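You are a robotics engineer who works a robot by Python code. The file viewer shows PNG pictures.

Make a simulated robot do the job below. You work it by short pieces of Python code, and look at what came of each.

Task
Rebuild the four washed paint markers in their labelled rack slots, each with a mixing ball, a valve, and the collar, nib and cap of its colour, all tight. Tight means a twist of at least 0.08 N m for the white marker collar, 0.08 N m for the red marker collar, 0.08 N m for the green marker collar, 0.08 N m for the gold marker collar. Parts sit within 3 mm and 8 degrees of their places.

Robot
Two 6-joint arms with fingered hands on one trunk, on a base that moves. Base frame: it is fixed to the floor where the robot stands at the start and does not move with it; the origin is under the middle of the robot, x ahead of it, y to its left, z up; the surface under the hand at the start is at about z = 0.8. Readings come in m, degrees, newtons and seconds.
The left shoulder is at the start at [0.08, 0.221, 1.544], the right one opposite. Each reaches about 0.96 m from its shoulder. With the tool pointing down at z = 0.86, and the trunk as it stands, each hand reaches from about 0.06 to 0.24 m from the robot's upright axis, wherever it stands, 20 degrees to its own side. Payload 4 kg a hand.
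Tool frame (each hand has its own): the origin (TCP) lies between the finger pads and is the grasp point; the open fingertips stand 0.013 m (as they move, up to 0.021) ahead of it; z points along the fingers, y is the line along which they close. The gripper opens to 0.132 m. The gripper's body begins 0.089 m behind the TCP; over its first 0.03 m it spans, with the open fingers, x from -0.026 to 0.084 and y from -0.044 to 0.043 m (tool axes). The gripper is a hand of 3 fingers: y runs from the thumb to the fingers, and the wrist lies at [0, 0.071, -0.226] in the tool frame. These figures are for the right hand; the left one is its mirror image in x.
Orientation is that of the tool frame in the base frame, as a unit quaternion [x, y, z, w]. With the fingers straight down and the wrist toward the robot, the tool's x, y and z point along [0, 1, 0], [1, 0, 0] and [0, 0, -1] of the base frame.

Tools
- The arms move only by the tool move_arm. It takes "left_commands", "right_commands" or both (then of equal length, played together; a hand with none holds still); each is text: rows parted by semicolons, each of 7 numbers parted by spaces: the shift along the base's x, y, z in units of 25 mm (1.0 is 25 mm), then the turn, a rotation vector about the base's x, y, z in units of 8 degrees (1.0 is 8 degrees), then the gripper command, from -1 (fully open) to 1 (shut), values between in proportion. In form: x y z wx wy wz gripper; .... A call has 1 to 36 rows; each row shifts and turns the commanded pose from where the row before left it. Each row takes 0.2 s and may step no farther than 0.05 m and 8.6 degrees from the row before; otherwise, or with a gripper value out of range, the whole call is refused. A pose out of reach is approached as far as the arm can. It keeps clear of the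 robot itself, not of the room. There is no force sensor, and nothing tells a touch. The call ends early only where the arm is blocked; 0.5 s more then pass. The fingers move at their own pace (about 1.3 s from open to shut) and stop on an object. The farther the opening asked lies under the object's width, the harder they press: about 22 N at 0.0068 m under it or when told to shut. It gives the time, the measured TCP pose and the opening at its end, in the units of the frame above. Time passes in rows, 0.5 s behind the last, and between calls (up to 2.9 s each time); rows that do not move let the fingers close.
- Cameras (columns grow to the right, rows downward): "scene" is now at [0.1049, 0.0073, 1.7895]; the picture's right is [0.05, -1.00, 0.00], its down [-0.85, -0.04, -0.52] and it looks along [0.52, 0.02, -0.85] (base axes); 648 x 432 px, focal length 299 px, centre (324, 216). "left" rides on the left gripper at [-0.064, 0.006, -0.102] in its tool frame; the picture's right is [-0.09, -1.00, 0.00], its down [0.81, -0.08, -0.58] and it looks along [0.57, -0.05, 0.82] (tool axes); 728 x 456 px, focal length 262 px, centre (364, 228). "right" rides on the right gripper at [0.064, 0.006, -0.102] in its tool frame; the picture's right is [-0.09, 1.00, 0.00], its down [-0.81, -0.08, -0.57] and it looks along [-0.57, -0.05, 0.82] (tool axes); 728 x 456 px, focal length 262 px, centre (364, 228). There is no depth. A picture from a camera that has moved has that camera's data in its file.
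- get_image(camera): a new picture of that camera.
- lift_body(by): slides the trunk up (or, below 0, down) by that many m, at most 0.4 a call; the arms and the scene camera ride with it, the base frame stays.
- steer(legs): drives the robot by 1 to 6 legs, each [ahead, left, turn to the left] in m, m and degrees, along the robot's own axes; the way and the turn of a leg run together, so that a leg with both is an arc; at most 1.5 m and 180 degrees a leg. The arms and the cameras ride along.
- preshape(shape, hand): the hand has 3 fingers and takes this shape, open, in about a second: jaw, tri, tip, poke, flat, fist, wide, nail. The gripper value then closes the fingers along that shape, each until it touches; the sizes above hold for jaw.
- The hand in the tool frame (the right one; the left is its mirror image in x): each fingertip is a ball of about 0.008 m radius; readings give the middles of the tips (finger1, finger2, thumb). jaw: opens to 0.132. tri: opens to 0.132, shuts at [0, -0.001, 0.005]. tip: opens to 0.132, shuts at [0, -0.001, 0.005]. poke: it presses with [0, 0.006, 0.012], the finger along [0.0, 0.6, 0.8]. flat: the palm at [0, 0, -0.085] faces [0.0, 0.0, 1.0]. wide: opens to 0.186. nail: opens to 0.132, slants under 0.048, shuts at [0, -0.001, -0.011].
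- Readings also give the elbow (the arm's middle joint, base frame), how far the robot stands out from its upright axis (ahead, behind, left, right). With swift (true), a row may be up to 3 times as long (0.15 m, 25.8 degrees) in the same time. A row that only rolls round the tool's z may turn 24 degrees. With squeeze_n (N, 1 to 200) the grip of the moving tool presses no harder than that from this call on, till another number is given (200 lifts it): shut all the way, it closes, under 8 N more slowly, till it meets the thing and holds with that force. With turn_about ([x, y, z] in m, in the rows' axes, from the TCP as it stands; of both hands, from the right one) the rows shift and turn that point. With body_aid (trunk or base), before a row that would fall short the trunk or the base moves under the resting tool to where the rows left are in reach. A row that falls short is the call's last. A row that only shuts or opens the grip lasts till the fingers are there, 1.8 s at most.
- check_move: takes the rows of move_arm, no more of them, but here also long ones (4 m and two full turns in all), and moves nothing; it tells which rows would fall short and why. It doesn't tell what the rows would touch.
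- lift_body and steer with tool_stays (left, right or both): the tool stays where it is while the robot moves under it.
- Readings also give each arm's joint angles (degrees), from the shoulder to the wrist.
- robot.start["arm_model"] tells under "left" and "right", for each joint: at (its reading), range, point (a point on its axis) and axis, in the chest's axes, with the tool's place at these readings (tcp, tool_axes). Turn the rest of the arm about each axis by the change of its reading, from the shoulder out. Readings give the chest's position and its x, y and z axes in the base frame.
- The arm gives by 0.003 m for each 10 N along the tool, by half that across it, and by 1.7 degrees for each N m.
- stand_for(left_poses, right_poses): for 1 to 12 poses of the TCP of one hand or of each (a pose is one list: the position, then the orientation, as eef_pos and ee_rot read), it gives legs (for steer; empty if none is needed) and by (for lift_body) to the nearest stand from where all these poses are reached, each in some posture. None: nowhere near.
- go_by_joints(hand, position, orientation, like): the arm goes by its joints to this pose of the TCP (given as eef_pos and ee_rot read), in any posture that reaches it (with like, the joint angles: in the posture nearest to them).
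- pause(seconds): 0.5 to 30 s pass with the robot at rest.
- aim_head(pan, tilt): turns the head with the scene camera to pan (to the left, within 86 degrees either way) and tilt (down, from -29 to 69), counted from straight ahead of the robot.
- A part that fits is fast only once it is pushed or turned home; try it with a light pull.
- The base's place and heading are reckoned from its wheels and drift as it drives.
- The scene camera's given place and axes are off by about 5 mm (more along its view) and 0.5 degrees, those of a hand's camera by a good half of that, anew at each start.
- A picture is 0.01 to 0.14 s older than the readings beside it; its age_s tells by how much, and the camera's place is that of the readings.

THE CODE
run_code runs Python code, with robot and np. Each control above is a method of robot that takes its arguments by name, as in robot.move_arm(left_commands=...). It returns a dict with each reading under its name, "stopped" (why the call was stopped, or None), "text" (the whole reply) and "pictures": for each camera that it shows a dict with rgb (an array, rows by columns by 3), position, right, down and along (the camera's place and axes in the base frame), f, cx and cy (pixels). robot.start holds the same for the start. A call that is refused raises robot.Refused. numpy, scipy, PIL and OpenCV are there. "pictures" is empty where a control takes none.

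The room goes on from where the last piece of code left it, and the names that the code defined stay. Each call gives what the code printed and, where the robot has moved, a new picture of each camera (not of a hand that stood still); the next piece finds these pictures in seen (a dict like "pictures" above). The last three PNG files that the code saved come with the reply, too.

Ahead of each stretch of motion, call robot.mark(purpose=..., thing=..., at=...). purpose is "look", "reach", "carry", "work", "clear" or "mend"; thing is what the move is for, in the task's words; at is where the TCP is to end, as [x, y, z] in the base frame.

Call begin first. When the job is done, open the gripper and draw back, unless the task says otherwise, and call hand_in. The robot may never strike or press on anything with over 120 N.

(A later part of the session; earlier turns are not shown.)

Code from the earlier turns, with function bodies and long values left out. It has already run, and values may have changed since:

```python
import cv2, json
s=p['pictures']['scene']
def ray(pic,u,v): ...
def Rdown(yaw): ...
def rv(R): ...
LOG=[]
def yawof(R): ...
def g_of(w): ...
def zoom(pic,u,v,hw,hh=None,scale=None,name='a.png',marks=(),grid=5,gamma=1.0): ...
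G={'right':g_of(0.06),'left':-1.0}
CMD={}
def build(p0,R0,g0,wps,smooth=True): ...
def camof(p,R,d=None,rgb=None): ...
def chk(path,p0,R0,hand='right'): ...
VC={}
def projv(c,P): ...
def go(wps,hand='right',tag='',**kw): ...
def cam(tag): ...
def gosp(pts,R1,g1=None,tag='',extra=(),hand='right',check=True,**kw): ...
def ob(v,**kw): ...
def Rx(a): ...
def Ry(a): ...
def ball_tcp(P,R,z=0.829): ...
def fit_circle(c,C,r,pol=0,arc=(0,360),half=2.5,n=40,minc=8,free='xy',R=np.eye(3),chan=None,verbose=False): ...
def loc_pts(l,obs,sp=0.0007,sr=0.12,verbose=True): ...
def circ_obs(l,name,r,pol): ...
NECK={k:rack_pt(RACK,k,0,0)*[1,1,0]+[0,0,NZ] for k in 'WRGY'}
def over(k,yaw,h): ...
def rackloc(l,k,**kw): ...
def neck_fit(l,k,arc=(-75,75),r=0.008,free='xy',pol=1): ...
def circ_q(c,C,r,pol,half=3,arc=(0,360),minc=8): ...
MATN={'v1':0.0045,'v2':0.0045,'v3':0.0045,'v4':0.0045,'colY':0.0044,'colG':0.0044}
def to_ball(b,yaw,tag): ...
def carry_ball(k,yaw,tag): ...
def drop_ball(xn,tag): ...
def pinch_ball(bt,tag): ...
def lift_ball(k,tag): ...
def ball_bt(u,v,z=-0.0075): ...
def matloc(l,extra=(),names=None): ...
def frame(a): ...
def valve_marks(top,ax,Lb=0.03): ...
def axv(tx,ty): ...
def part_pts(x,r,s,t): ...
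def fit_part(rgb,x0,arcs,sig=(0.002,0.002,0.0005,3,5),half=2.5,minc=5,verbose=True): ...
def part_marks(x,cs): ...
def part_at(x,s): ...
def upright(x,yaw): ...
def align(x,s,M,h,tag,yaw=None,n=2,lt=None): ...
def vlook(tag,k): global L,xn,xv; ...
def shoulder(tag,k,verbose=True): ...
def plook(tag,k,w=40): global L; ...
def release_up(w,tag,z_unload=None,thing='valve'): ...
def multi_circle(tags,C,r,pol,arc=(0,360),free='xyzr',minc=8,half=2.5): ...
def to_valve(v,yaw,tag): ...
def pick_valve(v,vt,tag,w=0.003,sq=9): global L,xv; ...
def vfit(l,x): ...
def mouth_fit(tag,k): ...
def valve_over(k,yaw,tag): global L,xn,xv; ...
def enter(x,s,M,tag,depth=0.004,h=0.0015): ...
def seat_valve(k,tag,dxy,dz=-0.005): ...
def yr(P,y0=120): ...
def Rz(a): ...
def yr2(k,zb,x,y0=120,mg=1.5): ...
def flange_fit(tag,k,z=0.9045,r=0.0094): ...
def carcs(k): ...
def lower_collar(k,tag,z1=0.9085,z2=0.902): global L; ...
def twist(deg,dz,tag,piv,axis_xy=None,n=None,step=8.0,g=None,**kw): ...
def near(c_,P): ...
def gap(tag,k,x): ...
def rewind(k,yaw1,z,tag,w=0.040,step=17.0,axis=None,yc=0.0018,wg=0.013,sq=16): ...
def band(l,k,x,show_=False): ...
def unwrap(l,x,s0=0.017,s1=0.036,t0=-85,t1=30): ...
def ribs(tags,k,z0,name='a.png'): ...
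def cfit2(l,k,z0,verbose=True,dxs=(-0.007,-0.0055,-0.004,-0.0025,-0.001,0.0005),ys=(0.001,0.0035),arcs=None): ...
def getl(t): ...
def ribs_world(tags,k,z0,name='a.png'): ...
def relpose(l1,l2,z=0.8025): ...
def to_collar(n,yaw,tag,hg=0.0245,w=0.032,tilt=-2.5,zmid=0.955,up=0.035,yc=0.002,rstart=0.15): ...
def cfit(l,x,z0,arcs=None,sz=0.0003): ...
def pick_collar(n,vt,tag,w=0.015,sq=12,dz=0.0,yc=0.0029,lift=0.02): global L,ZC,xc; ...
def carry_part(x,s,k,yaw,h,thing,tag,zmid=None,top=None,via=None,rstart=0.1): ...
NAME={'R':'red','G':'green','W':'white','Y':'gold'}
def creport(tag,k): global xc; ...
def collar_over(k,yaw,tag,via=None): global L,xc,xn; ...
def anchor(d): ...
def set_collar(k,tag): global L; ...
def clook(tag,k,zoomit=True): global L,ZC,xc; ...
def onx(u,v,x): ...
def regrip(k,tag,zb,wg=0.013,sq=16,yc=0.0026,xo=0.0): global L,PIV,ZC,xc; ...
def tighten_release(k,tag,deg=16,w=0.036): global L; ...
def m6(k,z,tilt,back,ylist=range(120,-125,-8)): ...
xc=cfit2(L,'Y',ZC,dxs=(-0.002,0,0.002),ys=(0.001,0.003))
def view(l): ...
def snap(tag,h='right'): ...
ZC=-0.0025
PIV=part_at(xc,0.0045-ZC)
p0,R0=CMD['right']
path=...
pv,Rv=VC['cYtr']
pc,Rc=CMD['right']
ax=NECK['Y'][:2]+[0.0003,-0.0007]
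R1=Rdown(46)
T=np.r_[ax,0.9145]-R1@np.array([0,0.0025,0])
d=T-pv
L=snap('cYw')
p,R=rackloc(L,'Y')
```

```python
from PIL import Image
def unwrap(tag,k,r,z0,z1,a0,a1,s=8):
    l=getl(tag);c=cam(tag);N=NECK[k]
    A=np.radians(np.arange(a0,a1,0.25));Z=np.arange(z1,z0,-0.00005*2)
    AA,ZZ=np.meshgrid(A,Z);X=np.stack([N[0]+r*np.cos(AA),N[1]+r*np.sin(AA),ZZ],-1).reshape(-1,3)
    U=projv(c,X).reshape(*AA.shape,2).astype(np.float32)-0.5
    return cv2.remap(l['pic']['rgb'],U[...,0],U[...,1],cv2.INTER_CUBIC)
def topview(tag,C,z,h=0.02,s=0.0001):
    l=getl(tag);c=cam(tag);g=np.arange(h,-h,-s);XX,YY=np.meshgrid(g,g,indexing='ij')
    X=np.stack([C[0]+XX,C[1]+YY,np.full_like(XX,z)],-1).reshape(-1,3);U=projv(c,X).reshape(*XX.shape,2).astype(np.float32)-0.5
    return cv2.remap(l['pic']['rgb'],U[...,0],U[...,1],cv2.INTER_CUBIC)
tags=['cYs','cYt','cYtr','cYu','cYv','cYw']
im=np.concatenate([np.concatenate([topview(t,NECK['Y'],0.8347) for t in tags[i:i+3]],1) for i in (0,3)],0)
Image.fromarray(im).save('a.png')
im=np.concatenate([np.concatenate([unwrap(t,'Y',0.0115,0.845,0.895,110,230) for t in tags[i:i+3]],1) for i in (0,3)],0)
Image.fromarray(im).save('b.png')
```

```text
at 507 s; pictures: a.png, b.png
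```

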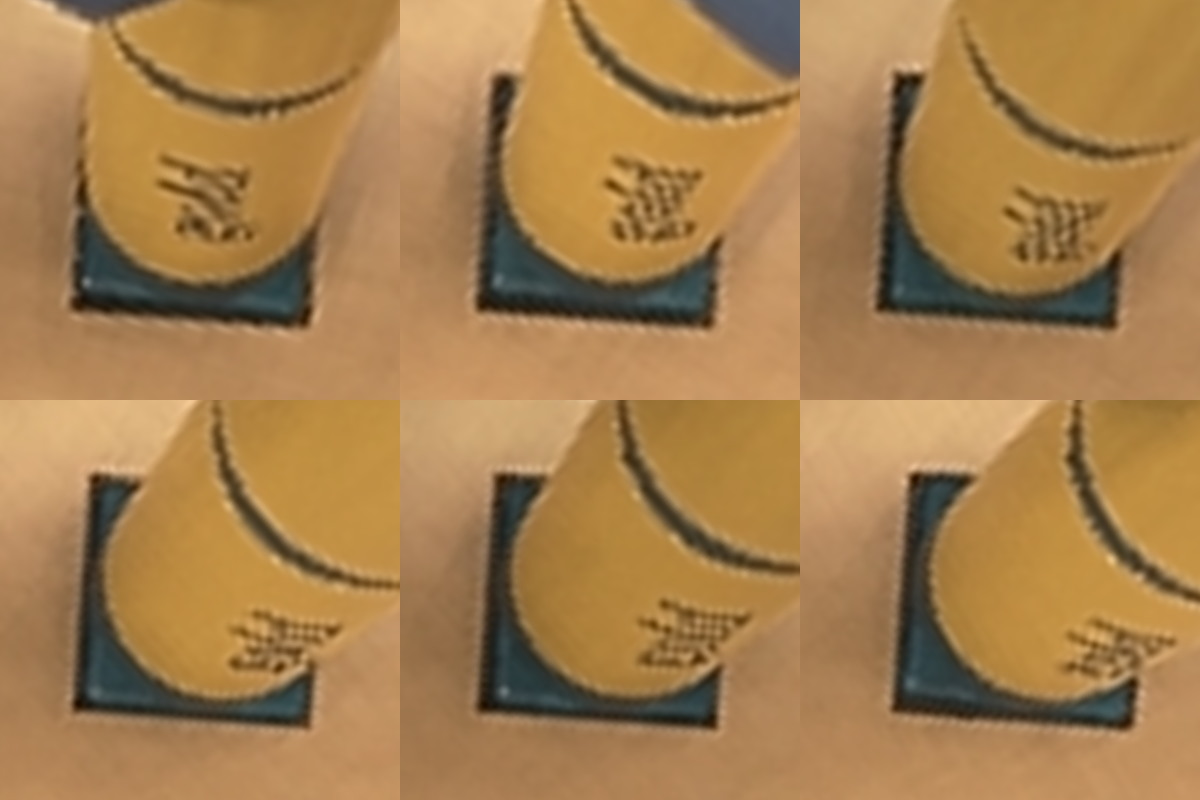

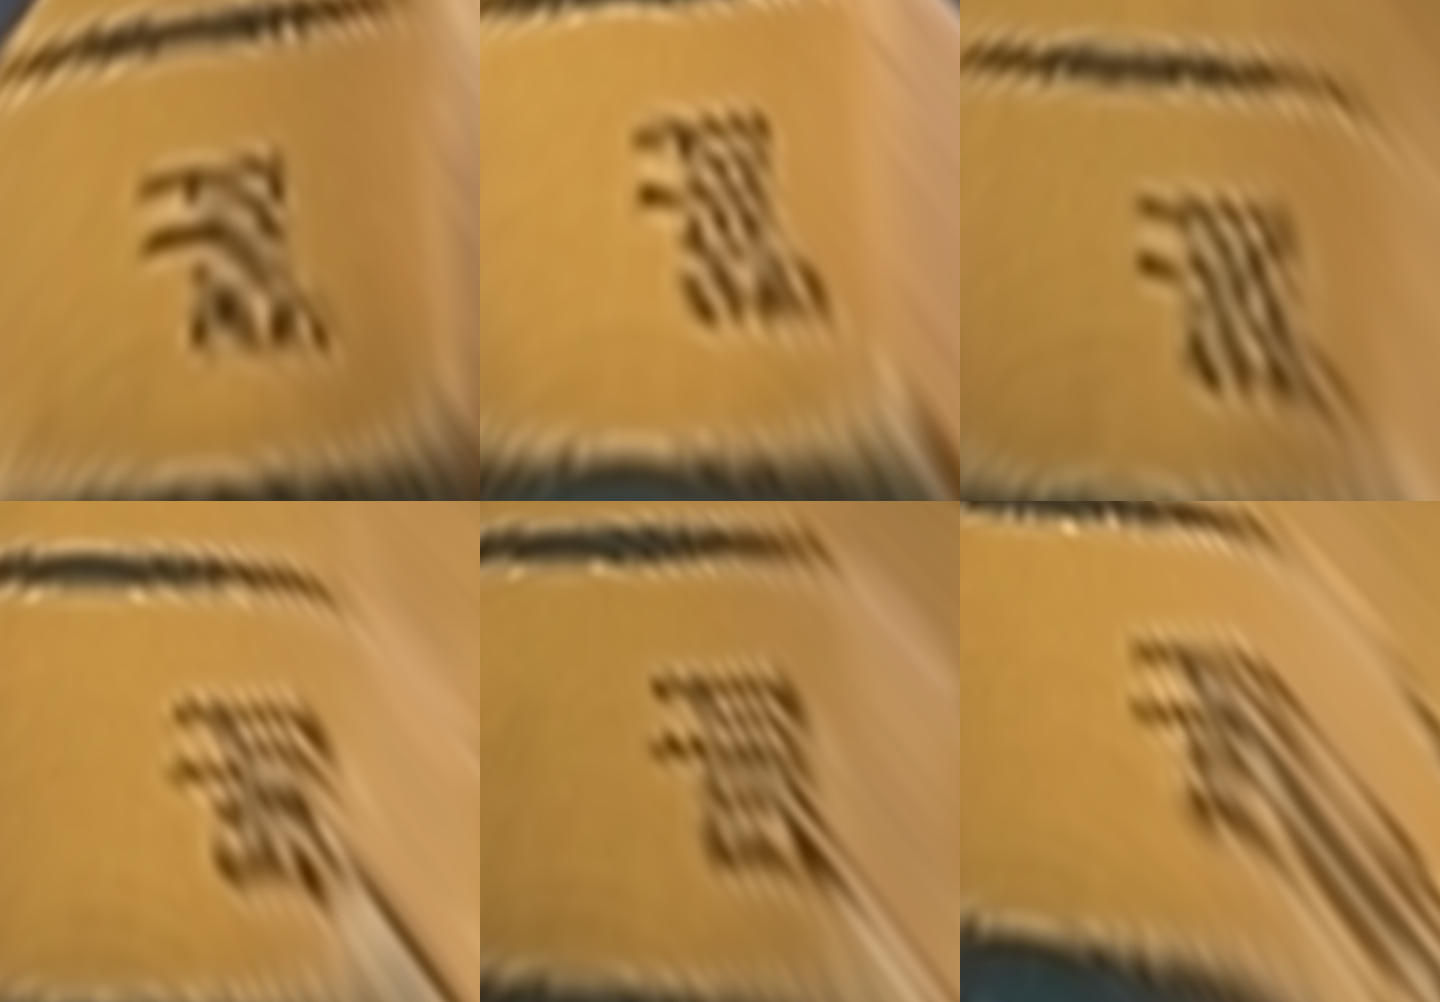

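```python
robot.mark(purpose='clear',thing='gold marker collar',at=CMD['right'][0].round(3).tolist())
go([dict(g=g_of(0.032),n=1,gnow=True)],tag='cYwr');L=snap('cYwr');p,R=rackloc(L,'Y');print('lag after',np.degrees(rv(R@CMD['right'][1].T)).round(2))
e=relpose(getl('cYw'),L);print('twist ~',round(-np.degrees(e[5])/1.7,2),'N m')
print('readings',np.degrees(rv(L['R']@getl('cYw')['R'].T)).round(2),(L['p']-getl('cYw')['p'])*1000)
for k in 'RWG':
    try:
        a=getl('c%st'%k);b=getl('c%str'%k);print(k,yawof(a['R']));relpose(a,b);print('   readings',np.degrees(rv(b['R']@a['R'].T)).round(2),((b['p']-a['p'])*1000).round(1),(a['tips']*1000).round(1).tolist())
    except Exception as ex: print(k,ex)
print([l['tag'] for l in LOG if l['tag'].startswith('cR')])
```

```text
cYwr: rows 1 stop None p [0.7523 0.4228 0.9139] yaw 36.0 tilt 0.3 read-cmd [-1.1 -2.2  1.1] [-0.3  0.2 -0. ] w 0.0312 q [  2.3  37.   30.4 -24.  -99.9 -35.4] chest [0.1761, 0.7098, 1.5846]
cYwr loc n 11 of 24 rms px 0.54 corr mm [ 2.   0.4 -0.2] [ 0.03 -0.03  0.03]
lag after [-0.32  0.14  0.07]
n 83 med px 0.1101198855998291 shift mm [ 0.55 -0.12  1.19] turn deg [-0.043 -0.047 -0.234]
twist ~ 0.14 N m
readings [-0.15 -0.05 -0.26] [ 0.5 -0.8 -0.7]
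R list index out of range
W 84.38377987925956
n 139 med px 0.17828576844406996 shift mm [ 1.62 -0.2   0.33] turn deg [-0.015 -0.087 -0.506]
   readings [ 0.11 -0.12 -0.46] [ 3.5 -0.6  0.2] [[11.3, 11.1, 3.1], [-11.5, 17.8, 5.1], [-0.4, -15.5, 2.6]]
G 69.26733452322591
n 157 med px 0.22708152179612284 shift mm [ 0.91 -0.47 -0.37] turn deg [ 0.011  0.121 -0.336]
   readings [-0.   -0.   -0.25] [ 0.3  1.6 -1.4] [[12.5, 11.1, 3.4], [-11.9, 17.4, 5.6], [0.2, -16.1, 2.9]]
['cRa', 'cRc', 'cRd', 'cRe', 'cRf', 'cRg', 'cRh', 'cRi', 'cRj', 'cRk', 'cRl', 'cRm', 'cRn', 'cRo', 'cRqo', 'cRq', 'cRr', 'cRs', 'cRt', 'cRvo', 'cRv', 'cRw', 'cRx', 'cRy', 'cRz']
at 509 s; pictures: scene, right
```

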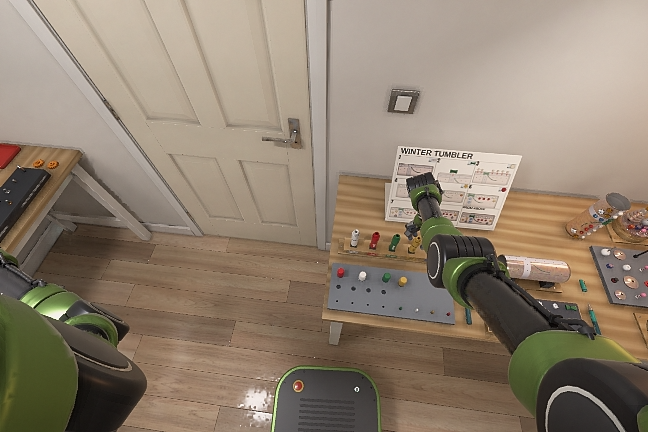

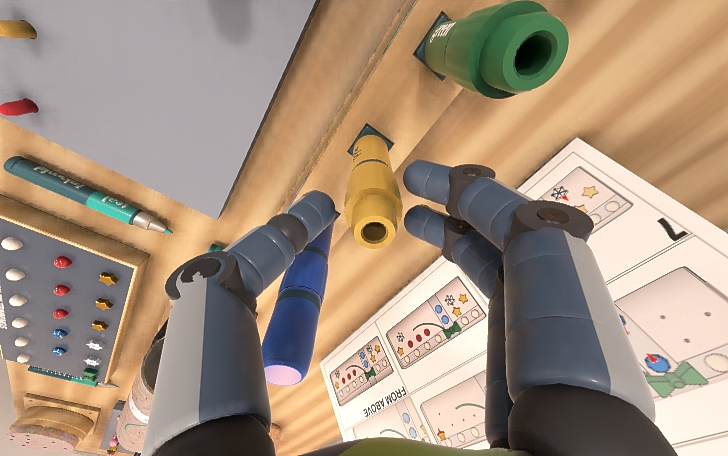

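```python
NIB=dict(G=np.array([0.5464,0.4795]),W=np.array([0.5422,0.4266]),Y=np.array([0.538,0.375]),R=np.array([0.534,0.323]))
res=[]
for l in LOG:
    if l['hand']!='right' or l['tag'] not in VC: continue
    c=cam(l['tag']);o=ray(c,364,228)[0];row=[]
    for k,n in NIB.items():
        X=np.r_[n,0.825];u=projv(c,X[None])[0];d=X-o
        ok=0<u[0]<728 and 0<u[1]<456 and np.dot(d,ray(c,364,228)[1])>0
        row.append((round(np.linalg.norm(d),3),int(u[0]),int(u[1])) if ok else None)
    if any(r and r[0]<0.17 for r in row): print(l['tag'],row)
print(MATN)
```

```text
b0 [(np.float64(0.167), 272, 174), (np.float64(0.19), 182, 172), (np.float64(0.223), 92, 170), (np.float64(0.263), 1, 168)]
b1 [(np.float64(0.129), 253, 200), (np.float64(0.155), 129, 202), (np.float64(0.191), 1, 204), None]
b3 [(np.float64(0.158), 276, 174), (np.float64(0.181), 181, 172), (np.float64(0.214), 87, 170), None]
b4 [(np.float64(0.126), 246, 213), (np.float64(0.155), 124, 211), (np.float64(0.194), 3, 209), None]
b5 [(np.float64(0.12), 243, 219), (np.float64(0.149), 114, 217), None, None]
b6 [(np.float64(0.119), 241, 219), (np.float64(0.149), 111, 216), None, None]
b7 [(np.float64(0.119), 241, 223), (np.float64(0.149), 111, 221), None, None]
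b8 [(np.float64(0.125), 246, 215), (np.float64(0.154), 123, 213), (np.float64(0.192), 1, 211), None]
b9 [(np.float64(0.121), 235, 202), (np.float64(0.152), 105, 199), None, None]
b10 [(np.float64(0.118), 228, 210), (np.float64(0.15), 94, 208), None, None]
b11 [(np.float64(0.124), 233, 202), (np.float64(0.155), 107, 199), None, None]
b14 [(np.float64(0.158), 123, 181), None, None, None]
b15d [(np.float64(0.148), 93, 199), None, None, None]
v3a [(np.float64(0.142), 66, 56), None, None, None]
v3d [(np.float64(0.161), 104, 56), None, None, None]
v4a [(np.float64(0.116), 334, 2), None, None, None]
v4c [(np.float64(0.117), 333, 2), None, None, None]
v4d [(np.float64(0.14), 329, 10), None, None, None]
cRa [(np.float64(0.148), 452, 217), (np.float64(0.124), 431, 119), None, None]
cGa [(np.float64(0.226), 625, 259), (np.float64(0.182), 590, 212), (np.float64(0.145), 543, 149), (np.float64(0.12), 475, 58)]
cYa [(np.float64(0.183), 512, 190), (np.float64(0.152), 465, 128), (np.float64(0.137), 399, 40), None]
{'h1': 0.0035, 'h2': 0.0035, 'h3': 0.0035, 'h4': 0.0035, 'w1': 0.0078, 'w2': 0.0078, 'w3': 0.0078, 'w4': 0.0078}
at 509 s; pictures: none, as the robot has not moved
```

```python
def crop(tag,X,hw=30,scale=7,marks=(),gamma=0.8):
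    c=cam(tag);u=projv(c,np.array(X)[None])[0]
    import io,contextlib
    with contextlib.redirect_stdout(io.StringIO()):
        return zoom(getl(tag)['pic'],u[0],u[1],hw,hw,scale=scale,name=None,marks=marks,gamma=gamma)
def sheet(ims,n,name='a.png'):
    while len(ims)%n: ims.append(np.zeros_like(ims[0]))
    Image.fromarray(np.concatenate([np.concatenate(ims[i:i+n],1) for i in range(0,len(ims),n)],0)).save(name)
sheet([crop(t,np.r_[NIB[k],0.825]) for t,k in [('b6','G'),('b6','W'),('b4','G'),('cRa','G'),('cRa','W'),('cGa','Y'),('cGa','R'),('cYa','W'),('cYa','Y')]],3)
Image.fromarray(getl('cGa')['pic']['rgb']).resize((1456,912),Image.BICUBIC).save('b.png')
zoom(getl('cYw')['pic'],130,215,50,35,scale=10,name='c.png');
```

```text
zoom origin 80 180 scale 10
at 509 s; pictures: a.png, b.png, c.png
```

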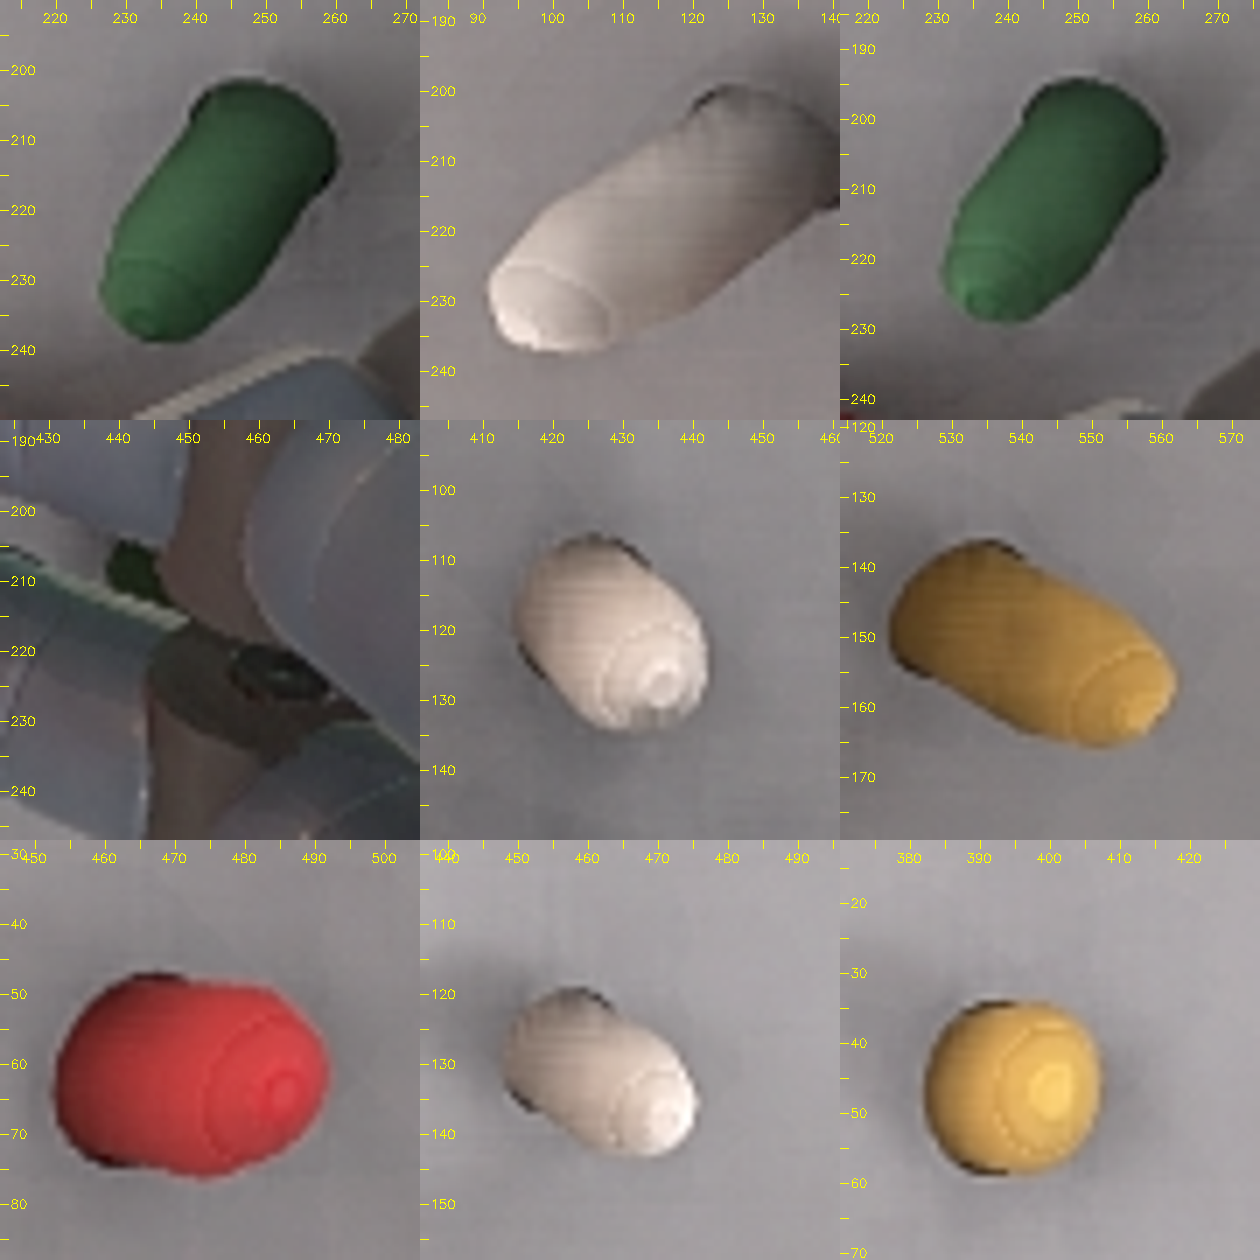

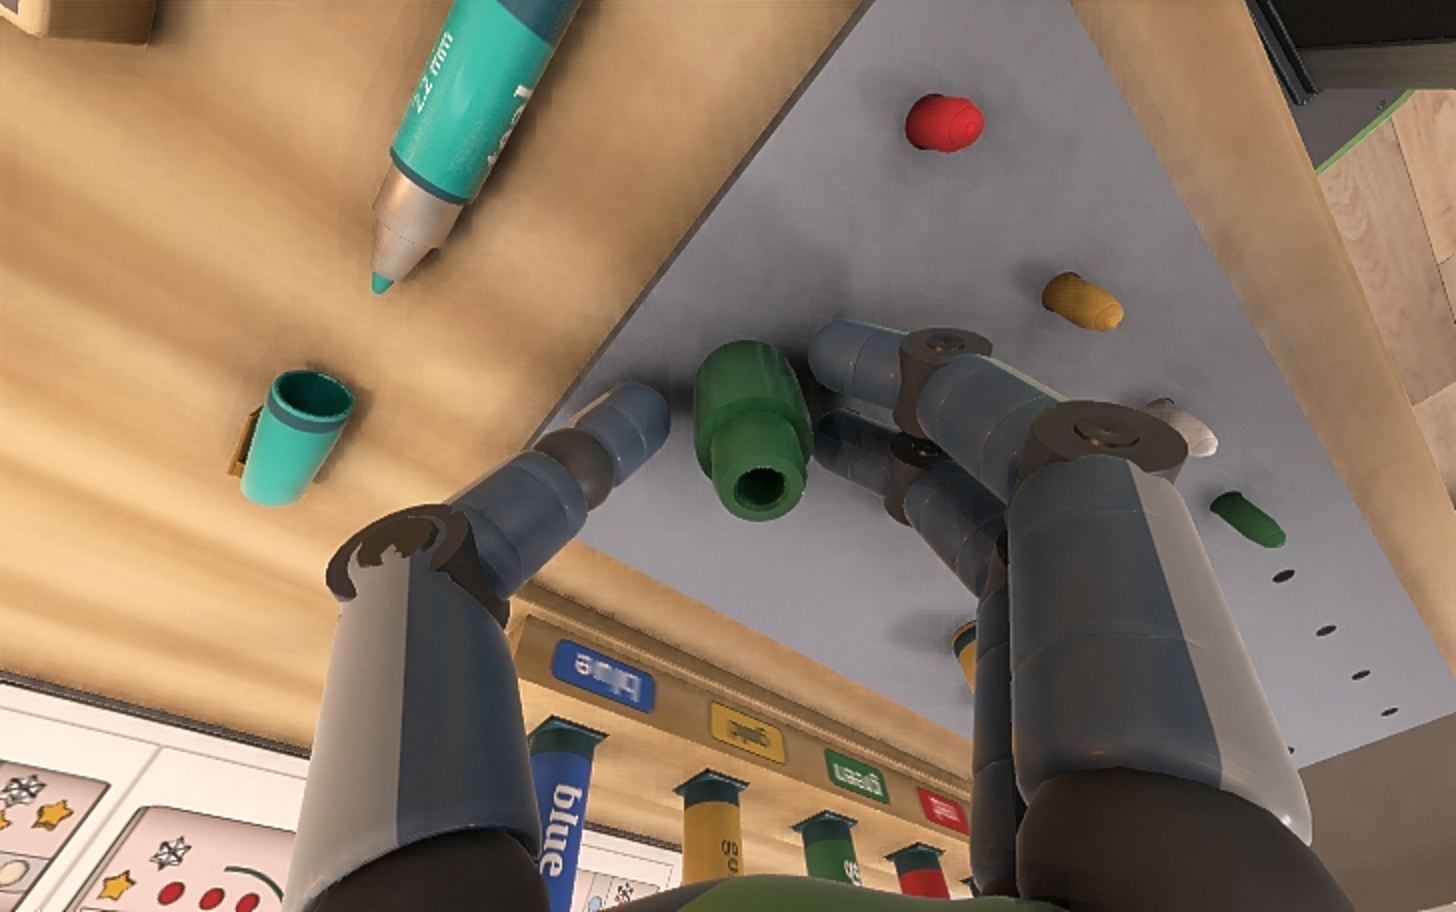

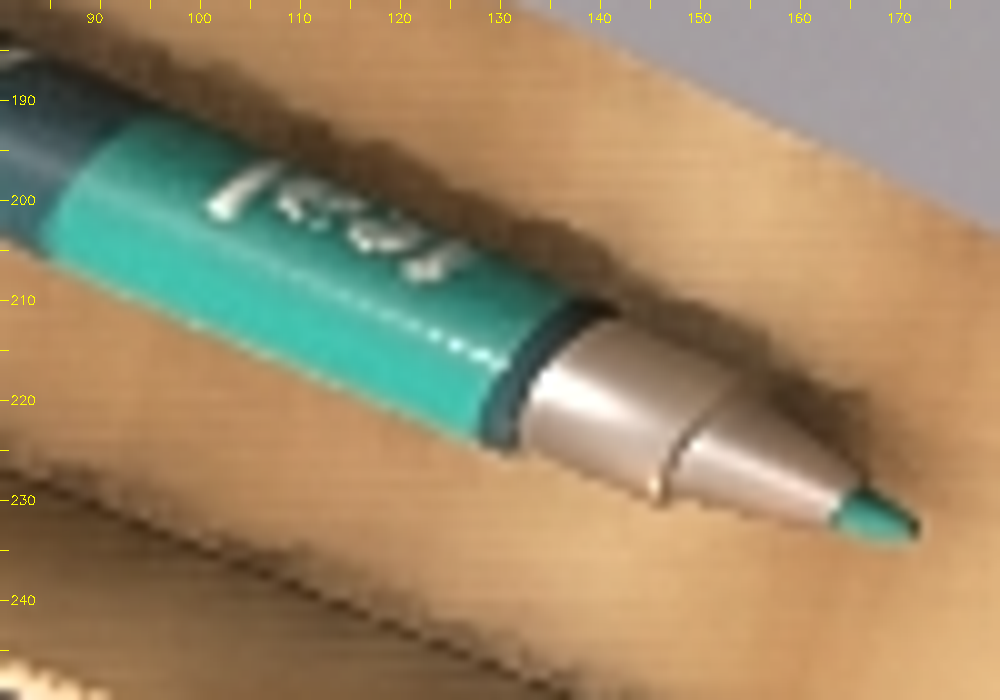

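```python
from scipy.optimize import least_squares
from scipy import ndimage as ndi
def sil(c,X0,prof,ax=np.array([0,0,1.]),n=36):
    """convex outline of a body of revolution; prof: list of (r,s below X0)"""
    e1=np.cross(ax,[0,1,0.]);e1/=np.linalg.norm(e1);e2=np.cross(ax,e1);t=np.linspace(0,2*np.pi,n,endpoint=False)
    P=np.concatenate([X0-ax*s+r*(np.outer(np.cos(t),e1)+np.outer(np.sin(t),e2)) for r,s in prof])
    U=projv(c,P);h=cv2.convexHull(U.astype(np.float32),returnPoints=False)[:,0];return U[h]
def sdist(poly,pts):
    A=poly;Bq=np.roll(poly,-1,0);E=Bq-A;Ln=np.linalg.norm(E,axis=1);ok=Ln>1e-6;A,E,Ln=A[ok],E[ok],Ln[ok]
    N=np.stack([E[:,1],-E[:,0]],1)/Ln[:,None];ce=poly.mean(0);N*=np.sign(np.sum((A-ce)*N,1))[:,None]
    return np.max(pts@N.T-np.sum(A*N,1),1)
def chroma(rgb,k):
    a=rgb.astype(float)+4;s=a.sum(-1)
    return {'G':(a[...,1]-a[...,0])/s,'R':(a[...,0]-a[...,1])/s,'Y':(a[...,0]-a[...,2])/s,'W':(a[...,0]-a[...,2])/s}[k]
def contour_of(tag,k,X,hw=32):
    rgb=getl(tag)['pic']['rgb'];u=projv(cam(tag),np.array(X)[None])[0];u0,v0=int(u[0]-hw),int(u[1]-hw)
    u0=max(u0,0);v0=max(v0,0);sub=rgb[v0:v0+2*hw,u0:u0+2*hw];a=sub.astype(float)
    f={'G':a[...,1]-0.5*(a[...,0]+a[...,2]),'R':a[...,0]-a[...,1],'Y':a[...,0]-a[...,2],'W':a[...,0]-a[...,2]}[k]
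    S=6;F=cv2.resize(f,None,fx=S,fy=S,interpolation=cv2.INTER_CUBIC);ci=((u-[u0,v0])*S).astype(int)
    bg=np.median(f);fg=np.median(F[ci[1]-12:ci[1]+12,ci[0]-12:ci[0]+12]);m=F>(bg+fg)/2
    lab,_=ndi.label(m);m=lab==lab[ci[1],ci[0]]
    cs,_=cv2.findContours(m.astype(np.uint8),cv2.RETR_EXTERNAL,cv2.CHAIN_APPROX_NONE);C=max(cs,key=len)[:,0].astype(float)
    return (C[::5]+0.5)/S+[u0,v0]
views={'G':['b1','b3','b4','b6','b9','b14','cGa','cYa'],'Y':['b0','b3','cGa','cYa'],'R':['cGa','cGd','b0'],'W':['b6','b4','cRa','cYa']}
def nprof(q): return [(q[0],0),(q[1],0.002),(q[2],0.005),(q[3],0.008),(q[4],0.011)]
CT={}
for k in 'GYR':
    for t in views[k]:
        try: CT[k,t]=contour_of(t,k,np.r_[NIB[k],0.825])
        except Exception as e: print(k,t,e)
def res(x,k,q=None):
    q=x[3:] if q is None else q
    return np.concatenate([sdist(sil(cam(t),x[:3],nprof(q)+[(q[4],x[2]-0.8165)]),CT[k,t]) for t in views[k] if (k,t) in CT])
for k in 'GY':
    so=least_squares(res,np.r_[NIB[k],0.834,0.001,0.0028,0.0036,0.004,0.00415],args=(k,),x_scale=0.001,loss='soft_l1',f_scale=0.5,diff_step=None);print(k,so.x.round(4),np.median(abs(so.fun)))
    if k=='G': xg=so.x
sheet([crop(t,np.r_[NIB['G'],0.825],marks=[sil(cam(t),xg[:3],nprof(xg[3:])+[(xg[7],xg[2]-0.8165)])],scale=5) for t in views['G']],4)
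```

```text
numpy/_core/fromnumeric.py:3860: RuntimeWarning: Mean of empty slice.
  return _methods._mean(a, axis=axis, dtype=dtype,
numpy/_core/_methods.py:144: RuntimeWarning: invalid value encountered in scalar divide
  ret = ret.dtype.type(ret / rcount)
G [0.5467 0.4792 0.8354 0.001  0.0029 0.0036 0.0039 0.0034] 0.6271846542094544
Y [0.5391 0.3751 0.8361 0.0005 0.0028 0.0022 0.004  0.0035] 0.45929264158609584
at 509 s; pictures: a.png
```

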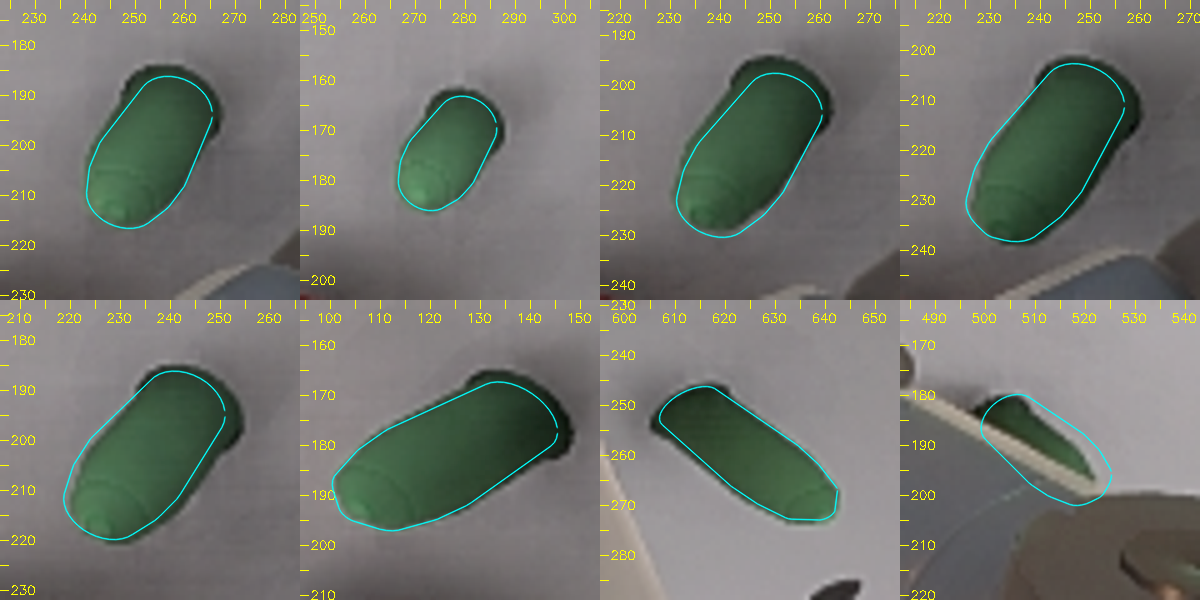

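```python
for l in LOG:
    if l['tag'].startswith('b') and l['hand']=='right': print(l['tag'],l['p'].round(4),round(yawof(l['R'])),l['w'],(l['tips']*1000).round(1).tolist())
import io,contextlib
def zq(*a,**k):
    with contextlib.redirect_stdout(io.StringIO()): return zoom(*a,**k)
tg=[t for t in ['b5','b6','b8','b10','b11','b12'] if any(l['tag']==t for l in LOG)]
sheet([zq(getl(t)['pic'],372,205,70,50,scale=4,name=None,gamma=0.7) for t in tg],2)
```

```text
b0 [0.5481 0.5362 0.8679] 92 0.0216 [[11.7, 18.0, 5.5], [-12.1, 18.0, 4.9], [0.0, -18.9, 3.4]]
b1 [0.553  0.5305 0.8317] 92 0.0229 [[11.7, 18.0, 5.5], [-12.0, 18.9, 5.2], [0.5, -20.4, 2.6]]
b3 [0.5512 0.5312 0.861 ] 92 0.036 [[11.5, 25.7, -11.5], [-11.7, 26.6, -10.2], [0.2, -26.5, -11.7]]
b4 [0.5514 0.5328 0.8198] 92 0.0171 [[12.4, 14.8, -12.3], [-11.7, 15.5, -11.7], [0.7, -15.1, -13.7]]
b5 [0.5515 0.5329 0.815 ] 92 0.0156 [[11.8, 15.3, -11.0], [-12.0, 16.2, -11.2], [0.2, -17.4, -12.7]]
b6 [0.5515 0.5332 0.8145] 92 0.0165 [[11.8, 15.3, -11.0], [-12.0, 16.2, -11.2], [0.2, -17.4, -12.7]]
b7 [0.5518 0.5319 0.812 ] 92 0.0025 [[11.8, 7.2, -11.8], [-11.7, 6.5, -11.4], [0.3, -9.4, -12.4]]
b8 [0.5509 0.5324 0.8187] 92 0.0001 [[12.0, 4.9, -12.4], [-12.2, 5.2, -11.4], [-0.3, -5.9, -13.6]]
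b9 [0.5571 0.5349 0.8192] 92 0.0157 [[12.1, 16.0, -11.2], [-12.2, 14.2, -10.8], [-0.7, -17.4, -12.4]]
b10 [0.5578 0.5352 0.8132] 92 0.0066 [[12.6, 10.2, -10.8], [-13.0, 7.6, -11.1], [0.0, -11.6, -12.4]]
b11 [0.5558 0.5382 0.8208] 92 0.0065 [[12.6, 10.2, -10.8], [-13.0, 7.6, -11.1], [-0.3, -11.0, -13.5]]
b12 [0.7573 0.4278 0.9148] 125 0.0066 [[12.6, 10.2, -10.8], [-13.0, 7.6, -11.1], [-0.3, -11.0, -13.5]]
b13 [0.7583 0.4297 0.9042] 125 0.0162 [[12.0, 16.5, -10.9], [-12.6, 15.8, -11.0], [-0.4, -16.9, -12.2]]
b14 [0.5617 0.5871 0.8295] 94 0.0163 [[12.0, 16.5, -10.9], [-12.6, 15.8, -11.0], [-0.4, -16.9, -12.2]]
b15a [0.5598 0.5882 0.8136] 94 0.0068 [[12.2, 10.9, -11.0], [-11.5, 8.8, -11.2], [-0.1, -11.7, -13.2]]
b15b [0.5598 0.5869 0.8258] 94 0.0038 [[12.5, 9.9, -9.5], [-12.0, 8.1, -11.7], [0.4, -10.1, -13.3]]
b15c [0.56   0.5871 0.8257] 94 0.0028 [[12.5, 9.9, -9.5], [-11.5, 7.4, -10.8], [0.2, -10.8, -12.0]]
b15d [0.561  0.5888 0.8132] 94 0.0035 [[11.9, 9.3, -11.3], [-12.0, 7.2, -11.8], [-0.3, -10.7, -13.0]]
b16 [0.7641 0.498  0.9131] 105 0.0044 [[12.1, 10.9, -9.7], [-11.7, 8.3, -12.2], [0.4, -10.3, -12.4]]
b17 [0.7644 0.4987 0.9044] 105 0.0162 [[12.1, 16.2, -10.9], [-11.4, 15.3, -10.7], [0.2, -17.8, -12.7]]
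b18 [0.5657 0.639  0.8288] 97 0.0154 [[12.1, 16.2, -10.9], [-12.2, 15.9, -11.2], [0.2, -17.8, -12.7]]
b19 [0.5625 0.6388 0.8134] 97 0.0086 [[12.1, 11.4, -12.0], [-12.3, 9.7, -12.4], [-0.6, -10.2, -14.7]]
b20 [0.5623 0.6396 0.8234] 97 0.006 [[11.7, 11.6, -10.1], [-11.1, 7.9, -11.4], [-0.6, -9.9, -12.8]]
b21 [0.7671 0.5637 0.9153] 105 0.006 [[11.7, 11.6, -10.1], [-11.1, 7.9, -11.4], [-0.6, -9.9, -12.8]]
b22 [0.7684 0.5654 0.903 ] 105 0.0156 [[11.9, 16.0, -11.0], [-13.1, 14.5, -11.0], [0.2, -16.8, -11.1]]
b23 [0.5678 0.6923 0.8275] 102 0.0159 [[11.9, 16.0, -11.0], [-11.3, 16.5, -11.1], [0.2, -16.8, -11.1]]
b24 [0.5682 0.6921 0.8129] 102 0.0162 [[11.9, 16.0, -11.0], [-11.3, 16.5, -11.1], [-0.3, -16.1, -13.0]]
b1c [0.5692 0.6915 0.8119] 102 0.0074 [[11.8, 10.9, -11.2], [-12.0, 9.7, -12.0], [0.1, -10.9, -14.3]]
b1lift [0.5688 0.6926 0.823 ] 102 0.0042 [[11.7, 9.0, -10.9], [-11.4, 8.9, -11.0], [-0.6, -10.4, -13.8]]
b1d [0.5671 0.692  0.8143] 102 0.015 [[11.8, 14.8, -10.7], [-11.4, 14.9, -11.9], [-0.2, -15.1, -13.7]]
b1e [0.5658 0.6899 0.8133] 102 0.0063 [[11.8, 10.4, -11.2], [-12.5, 8.3, -12.4], [0.5, -11.4, -12.5]]
b1f [0.5659 0.6927 0.8239] 102 0.005 [[11.8, 10.4, -11.2], [-12.5, 8.3, -12.4], [-0.6, -11.3, -12.3]]
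b1g [0.773  0.6344 0.9136] 105 0.005 [[11.8, 10.4, -11.2], [-12.5, 8.3, -12.4], [-0.6, -11.3, -12.3]]
b1h [0.7731 0.6349 0.9071] 105 0.0158 [[11.3, 15.2, -10.3], [-11.3, 15.3, -11.2], [-0.1, -16.6, -12.4]]
at 509 s; pictures: a.png
```

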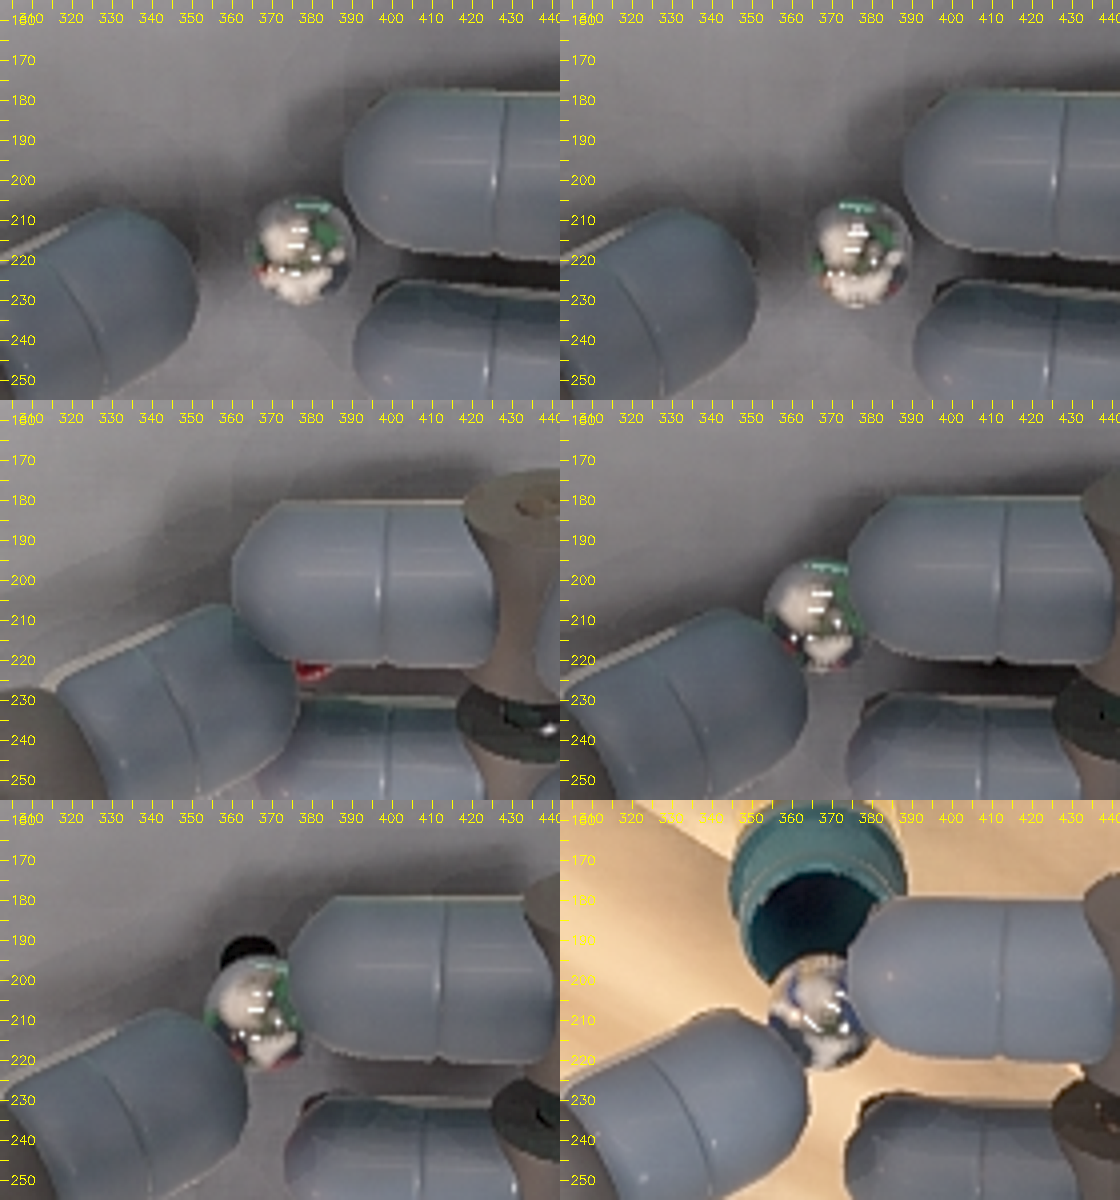

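```python
def dens(poly,step=1.0):
    P=np.vstack([poly,poly[:1]]);S=np.r_[0,np.cumsum(np.linalg.norm(np.diff(P,axis=0),axis=1))];t=np.arange(0,S[-1],step)
    Q=np.stack([np.interp(t,S,P[:,i]) for i in (0,1)],1);T=np.roll(Q,-1,0)-np.roll(Q,1,0);T/=np.linalg.norm(T,axis=1)[:,None]
    N=np.stack([T[:,1],-T[:,0]],1);N*=np.sign(np.sum((Q-Q.mean(0))*N,1))[:,None];return Q,N
def samp(rgb,P):
    return cv2.remap(rgb.astype(np.float32),(P[...,0]-0.5).astype(np.float32),(P[...,1]-0.5).astype(np.float32),cv2.INTER_CUBIC)
def edges(rgb,poly,half=3.0,keep=None,minc=6):
    Q,N=dens(poly)
    if keep is not None: m=keep(Q);Q,N=Q[m],N[m]
    d=np.arange(-half-1,half+1.01,0.25);V=samp(rgb,Q[:,None]+N[:,None]*d[None,:,None])
    g=np.linalg.norm(V[:,4:]-V[:,:-4],axis=2);dd=d[2:-2];g=ndi.gaussian_filter1d(g,1.0,axis=0);g2=g*np.exp(-0.5*(dd/(1.2*half))**2)
    i=np.argmax(g2,1);ok=(g[np.arange(len(i)),i]>minc)&(i>0)&(i<len(dd)-1)
    return (Q+N*dd[i][:,None])[ok]
NP=[(0.001,0),(0.0029,0.0022),(0.0036,0.005),(0.004,0.009)]
VW=[('b6','G'),('b4','G'),('b14','G'),('cGa','G'),('b6','W'),('b4','W'),('cRa','W'),('cYa','W'),('cGa','Y'),('cYa','Y'),('cGa','R'),('b3','Y'),('b0','Y'),('b0','R')]
NZ=0.8355;xy={v:NIB[v[1]].copy() for v in VW}
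for v in VW:
    if v[1]=='G': xy[v]=np.array([0.5467,0.4792])
    if v[1]=='Y': xy[v]=np.array([0.5385,0.375])
q=np.array([0.001,0.0029,0.0036,0.004,NZ])
def prof_of(q): return [(q[0],0),(q[1],0.0022),(q[2],0.005),(q[3],0.009),(q[3],q[4]-0.8157)]
for it,half in enumerate([5,4,3,2,1.5]):
    E={}
    for v in VW:
        c=cam(v[0]);ub=projv(c,np.r_[xy[v],0.8157][None])[0];rp=np.linalg.norm(sil(c,np.r_[xy[v],0.8157],[(0.0046,0)])-ub,axis=1).max()
        E[v]=edges(getl(v[0])['pic']['rgb'],sil(c,np.r_[xy[v],q[4]],prof_of(q)),half,keep=lambda Q:np.linalg.norm(Q-ub,axis=1)>rp+1)
    def f(x):
        qq=x[:5] if it>1 else q
        return np.concatenate([sdist(sil(cam(v[0]),np.r_[x[5+2*i:7+2*i],qq[4]],prof_of(qq)),E[v]) for i,v in enumerate(VW)]+[(x[5+2*i:7+2*i]-np.mean([x[5+2*j:7+2*j] for j,w in enumerate(VW) if w[1]==v[1]],0))/0.001 for i,v in enumerate(VW)])
    so=least_squares(f,np.r_[q,np.concatenate([xy[v] for v in VW])],x_scale=0.001,loss='soft_l1',f_scale=0.4,max_nfev=12)
    if it>1:q=so.x[:5]
    for i,v in enumerate(VW): xy[v]=so.x[5+2*i:7+2*i]
print(q.round(5),np.median(abs(so.fun)));print({v:xy[v].round(4).tolist() for v in VW})
sheet([crop(v[0],np.r_[xy[v],0.826],marks=[sil(cam(v[0]),np.r_[xy[v],q[4]],prof_of(q))],scale=5) for v in VW],5)
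```

```text
[0.00067 0.00293 0.00371 0.00417 0.83559] 0.04509508259275208
{('b6', 'G'): [0.5472, 0.4795], ('b4', 'G'): [0.5462, 0.4792], ('b14', 'G'): [0.5467, 0.4794], ('cGa', 'G'): [0.5469, 0.4805], ('b6', 'W'): [0.5435, 0.428], ('b4', 'W'): [0.5423, 0.4271], ('cRa', 'W'): [0.5433, 0.4271], ('cYa', 'W'): [0.5444, 0.4271], ('cGa', 'Y'): [0.5391, 0.3758], ('cYa', 'Y'): [0.5406, 0.375], ('cGa', 'R'): [0.5352, 0.3235], ('b3', 'Y'): [0.539, 0.3748], ('b0', 'Y'): [0.5391, 0.3757], ('b0', 'R'): [0.5352, 0.3238]}
at 509 s; pictures: a.png
```

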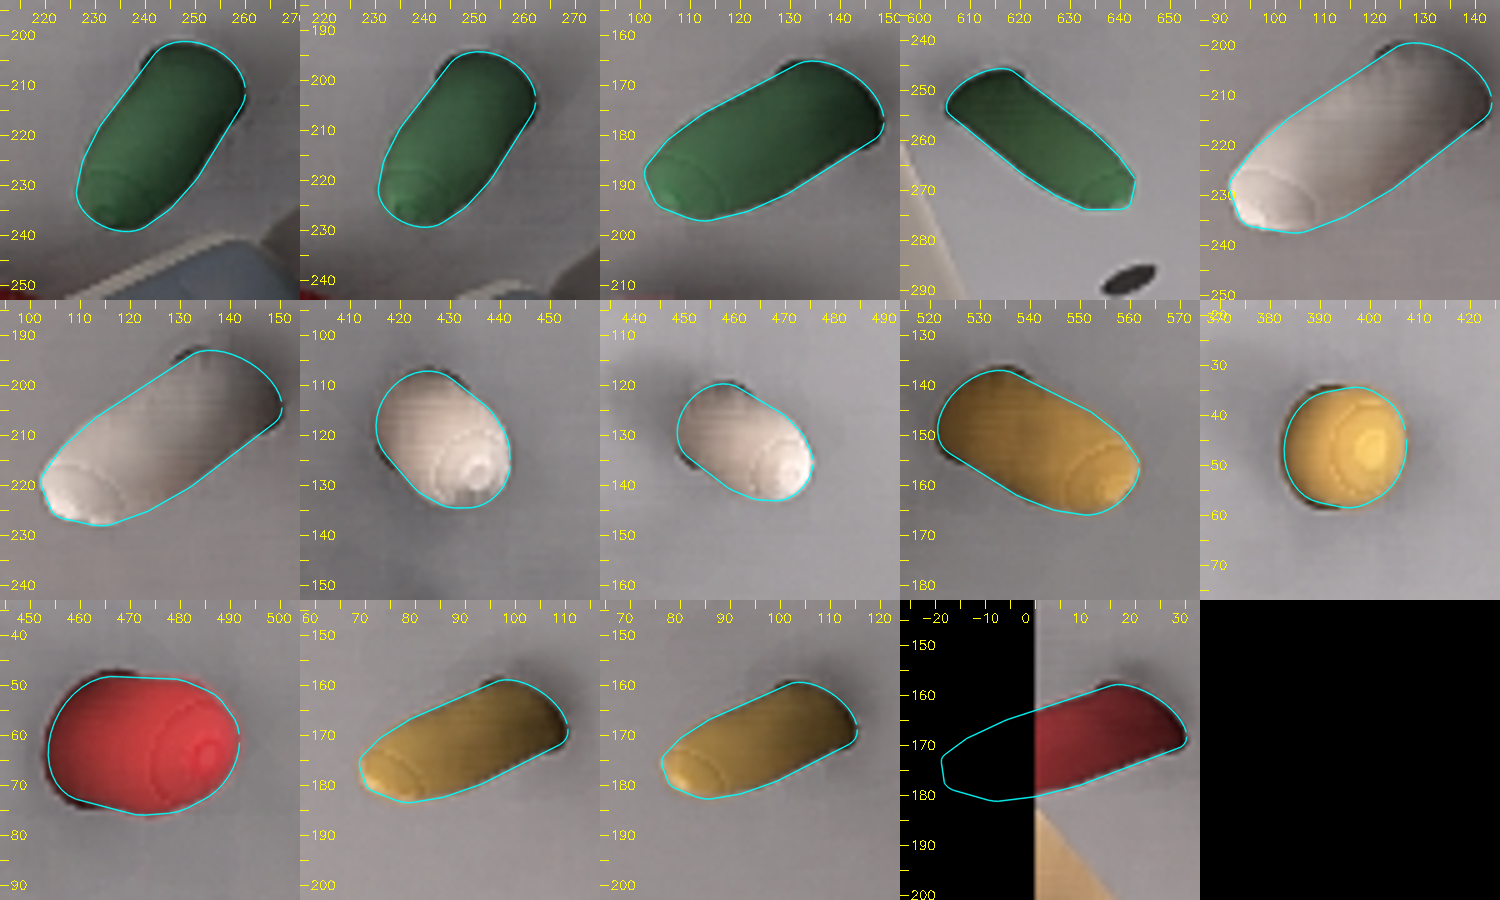

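```python
NIB=dict(G=np.array([0.5467,0.4795]),W=np.array([0.5433,0.4273]),Y=np.array([0.5393,0.3753]),R=np.array([0.5352,0.3236]));NZ=0.8356
NQ=q.copy()
def nprofile(Ln): return [(NQ[0],0),(NQ[1],0.0022),(NQ[2],0.005),(NQ[3],0.009),(NQ[3],Ln)]
TC=camof(np.zeros(3),np.eye(3))
def f1mask(l,grow=1.0):
    t=np.array([0.012,l['tips'][0][1],0.005]);P=np.array([t+np.array([0,0.72,-0.69])*s for s in np.arange(0,0.03,0.002)])
    U=projv(TC,P);o=ray(TC,364,228)[0];rp=262*0.0088/np.linalg.norm(P-o,axis=1)+grow
    return lambda Q:(np.linalg.norm(Q[:,None]-U[None],axis=2)>rp).all(1)
def nib_world(l,k,halves=(8,5,3,2,1.5)):
    """standing nib: tip position in the frame of this picture's pose"""
    c=cam(l['tag']);x=np.r_[NIB[k],NZ];fm=f1mask(l);pr=nprofile(NZ-0.8157)
    for half in halves:
        ub=projv(c,np.r_[x[:2],x[2]-0.0199][None])[0];rp=np.linalg.norm(sil(c,np.r_[x[:2],x[2]-0.0199],[(0.0046,0)])-ub,axis=1).max()
        E=edges(l['pic']['rgb'],sil(c,x,pr),half,keep=lambda Q:(np.linalg.norm(Q-ub,axis=1)>rp+1)&fm(Q))
        so=least_squares(lambda y:np.r_[sdist(sil(c,y,pr),E),(y[2]-NZ)/0.0004],x,x_scale=0.001,loss='soft_l1',f_scale=0.4,max_nfev=15);x=so.x
    print('nib',k,x.round(4),'n',len(E),'med',np.median(abs(so.fun)).round(2));return x,sil(c,x,pr)
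NT=-4.0;PIN=np.array([0.006,-0.0003,0.0042]);SG=0.007
def to_nib(k,yaw,tag,pts,rstart=0.25,h=0.010):
    Rt=Rdown(yaw)@Rx(NT);T=np.r_[NIB[k],NZ-SG]-Rt@PIN
    robot.mark(purpose='reach',thing=NAME[k]+' nib',at=T.round(3).tolist())
    gosp(pts+[T+[0,0,0.045],T+[0,0,h]],Rt,g_of(0.016),tag=tag,step=0.026,rstart=rstart,rend=0.9,gstart=0.3,gend=0.8,rad=0.03,wv=6.5)
    return Rt,T
print(Rx(NT)@np.array([0.012,0.021,0.0015]))
p,R=CMD['right'];anchor([-0.0008,-0.0012,0.001]);p,R=CMD['right']
robot.mark(purpose='clear',thing='gold marker collar',at=[0.752,0.424,0.96])
Rt,T=to_nib('G',112,'nGa',[np.r_[p[:2],0.968],np.array([0.65,0.455,0.95])])
L=snap('nGa');p,R=matloc(L);x,s=nib_world(L,'G');print('true-cmd',((p-CMD['right'][0])*1000).round(1),(L['tips']*1000).round(1).tolist());zoom(L['pic'],372,190,55,50,scale=8,marks=[s],gamma=0.8);
```

```text
[0.012      0.02105348 0.00003146]
right hand would fall short: row 6 (row 6: joint 5 at its end (1 is at the shoulder); short by 0.006 m and 0.0 degrees; another posture of the arm reaches the last pose; with body_aid the robot looks for a place from which the rows are in reach)
right fingertips at the last pose, as now bent (base frame): [[0.532, 0.499, 0.84], [0.554, 0.508, 0.84], [0.562, 0.458, 0.837]]
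Traceback (most recent call last):
  File "code228", line 26, in <module>
    Rt,T=to_nib('G',112,'nGa',[np.r_[p[:2],0.968],np.array([0.65,0.455,0.95])])
         ~~~~~~^^^^^^^^^^^^^^^^^^^^^^^^^^^^^^^^^^^^^^^^^^^^^^^^^^^^^^^^^^^^^^^^
  File "code228", line 21, in to_nib
    gosp(pts+[T+[0,0,0.045],T+[0,0,h]],Rt,g_of(0.016),tag=tag,step=0.026,rstart=rstart,rend=0.9,gstart=0.3,gend=0.8,rad=0.03,wv=6.5)
    ~~~~^^^^^^^^^^^^^^^^^^^^^^^^^^^^^^^^^^^^^^^^^^^^^^^^^^^^^^^^^^^^^^^^^^^^^^^^^^^^^^^^^^^^^^^^^^^^^^^^^^^^^^^^^^^^^^^^^^^^^^^^^^^^
  File "code50", line 7, in gosp
    if check and not chk(path,p0,R0,hand): raise RuntimeError('unreachable')
                                           ^^^^^^^^^^^^^^^^^^^^^^^^^^^^^^^^^
RuntimeError: unreachable
at 509 s; pictures: scene
```

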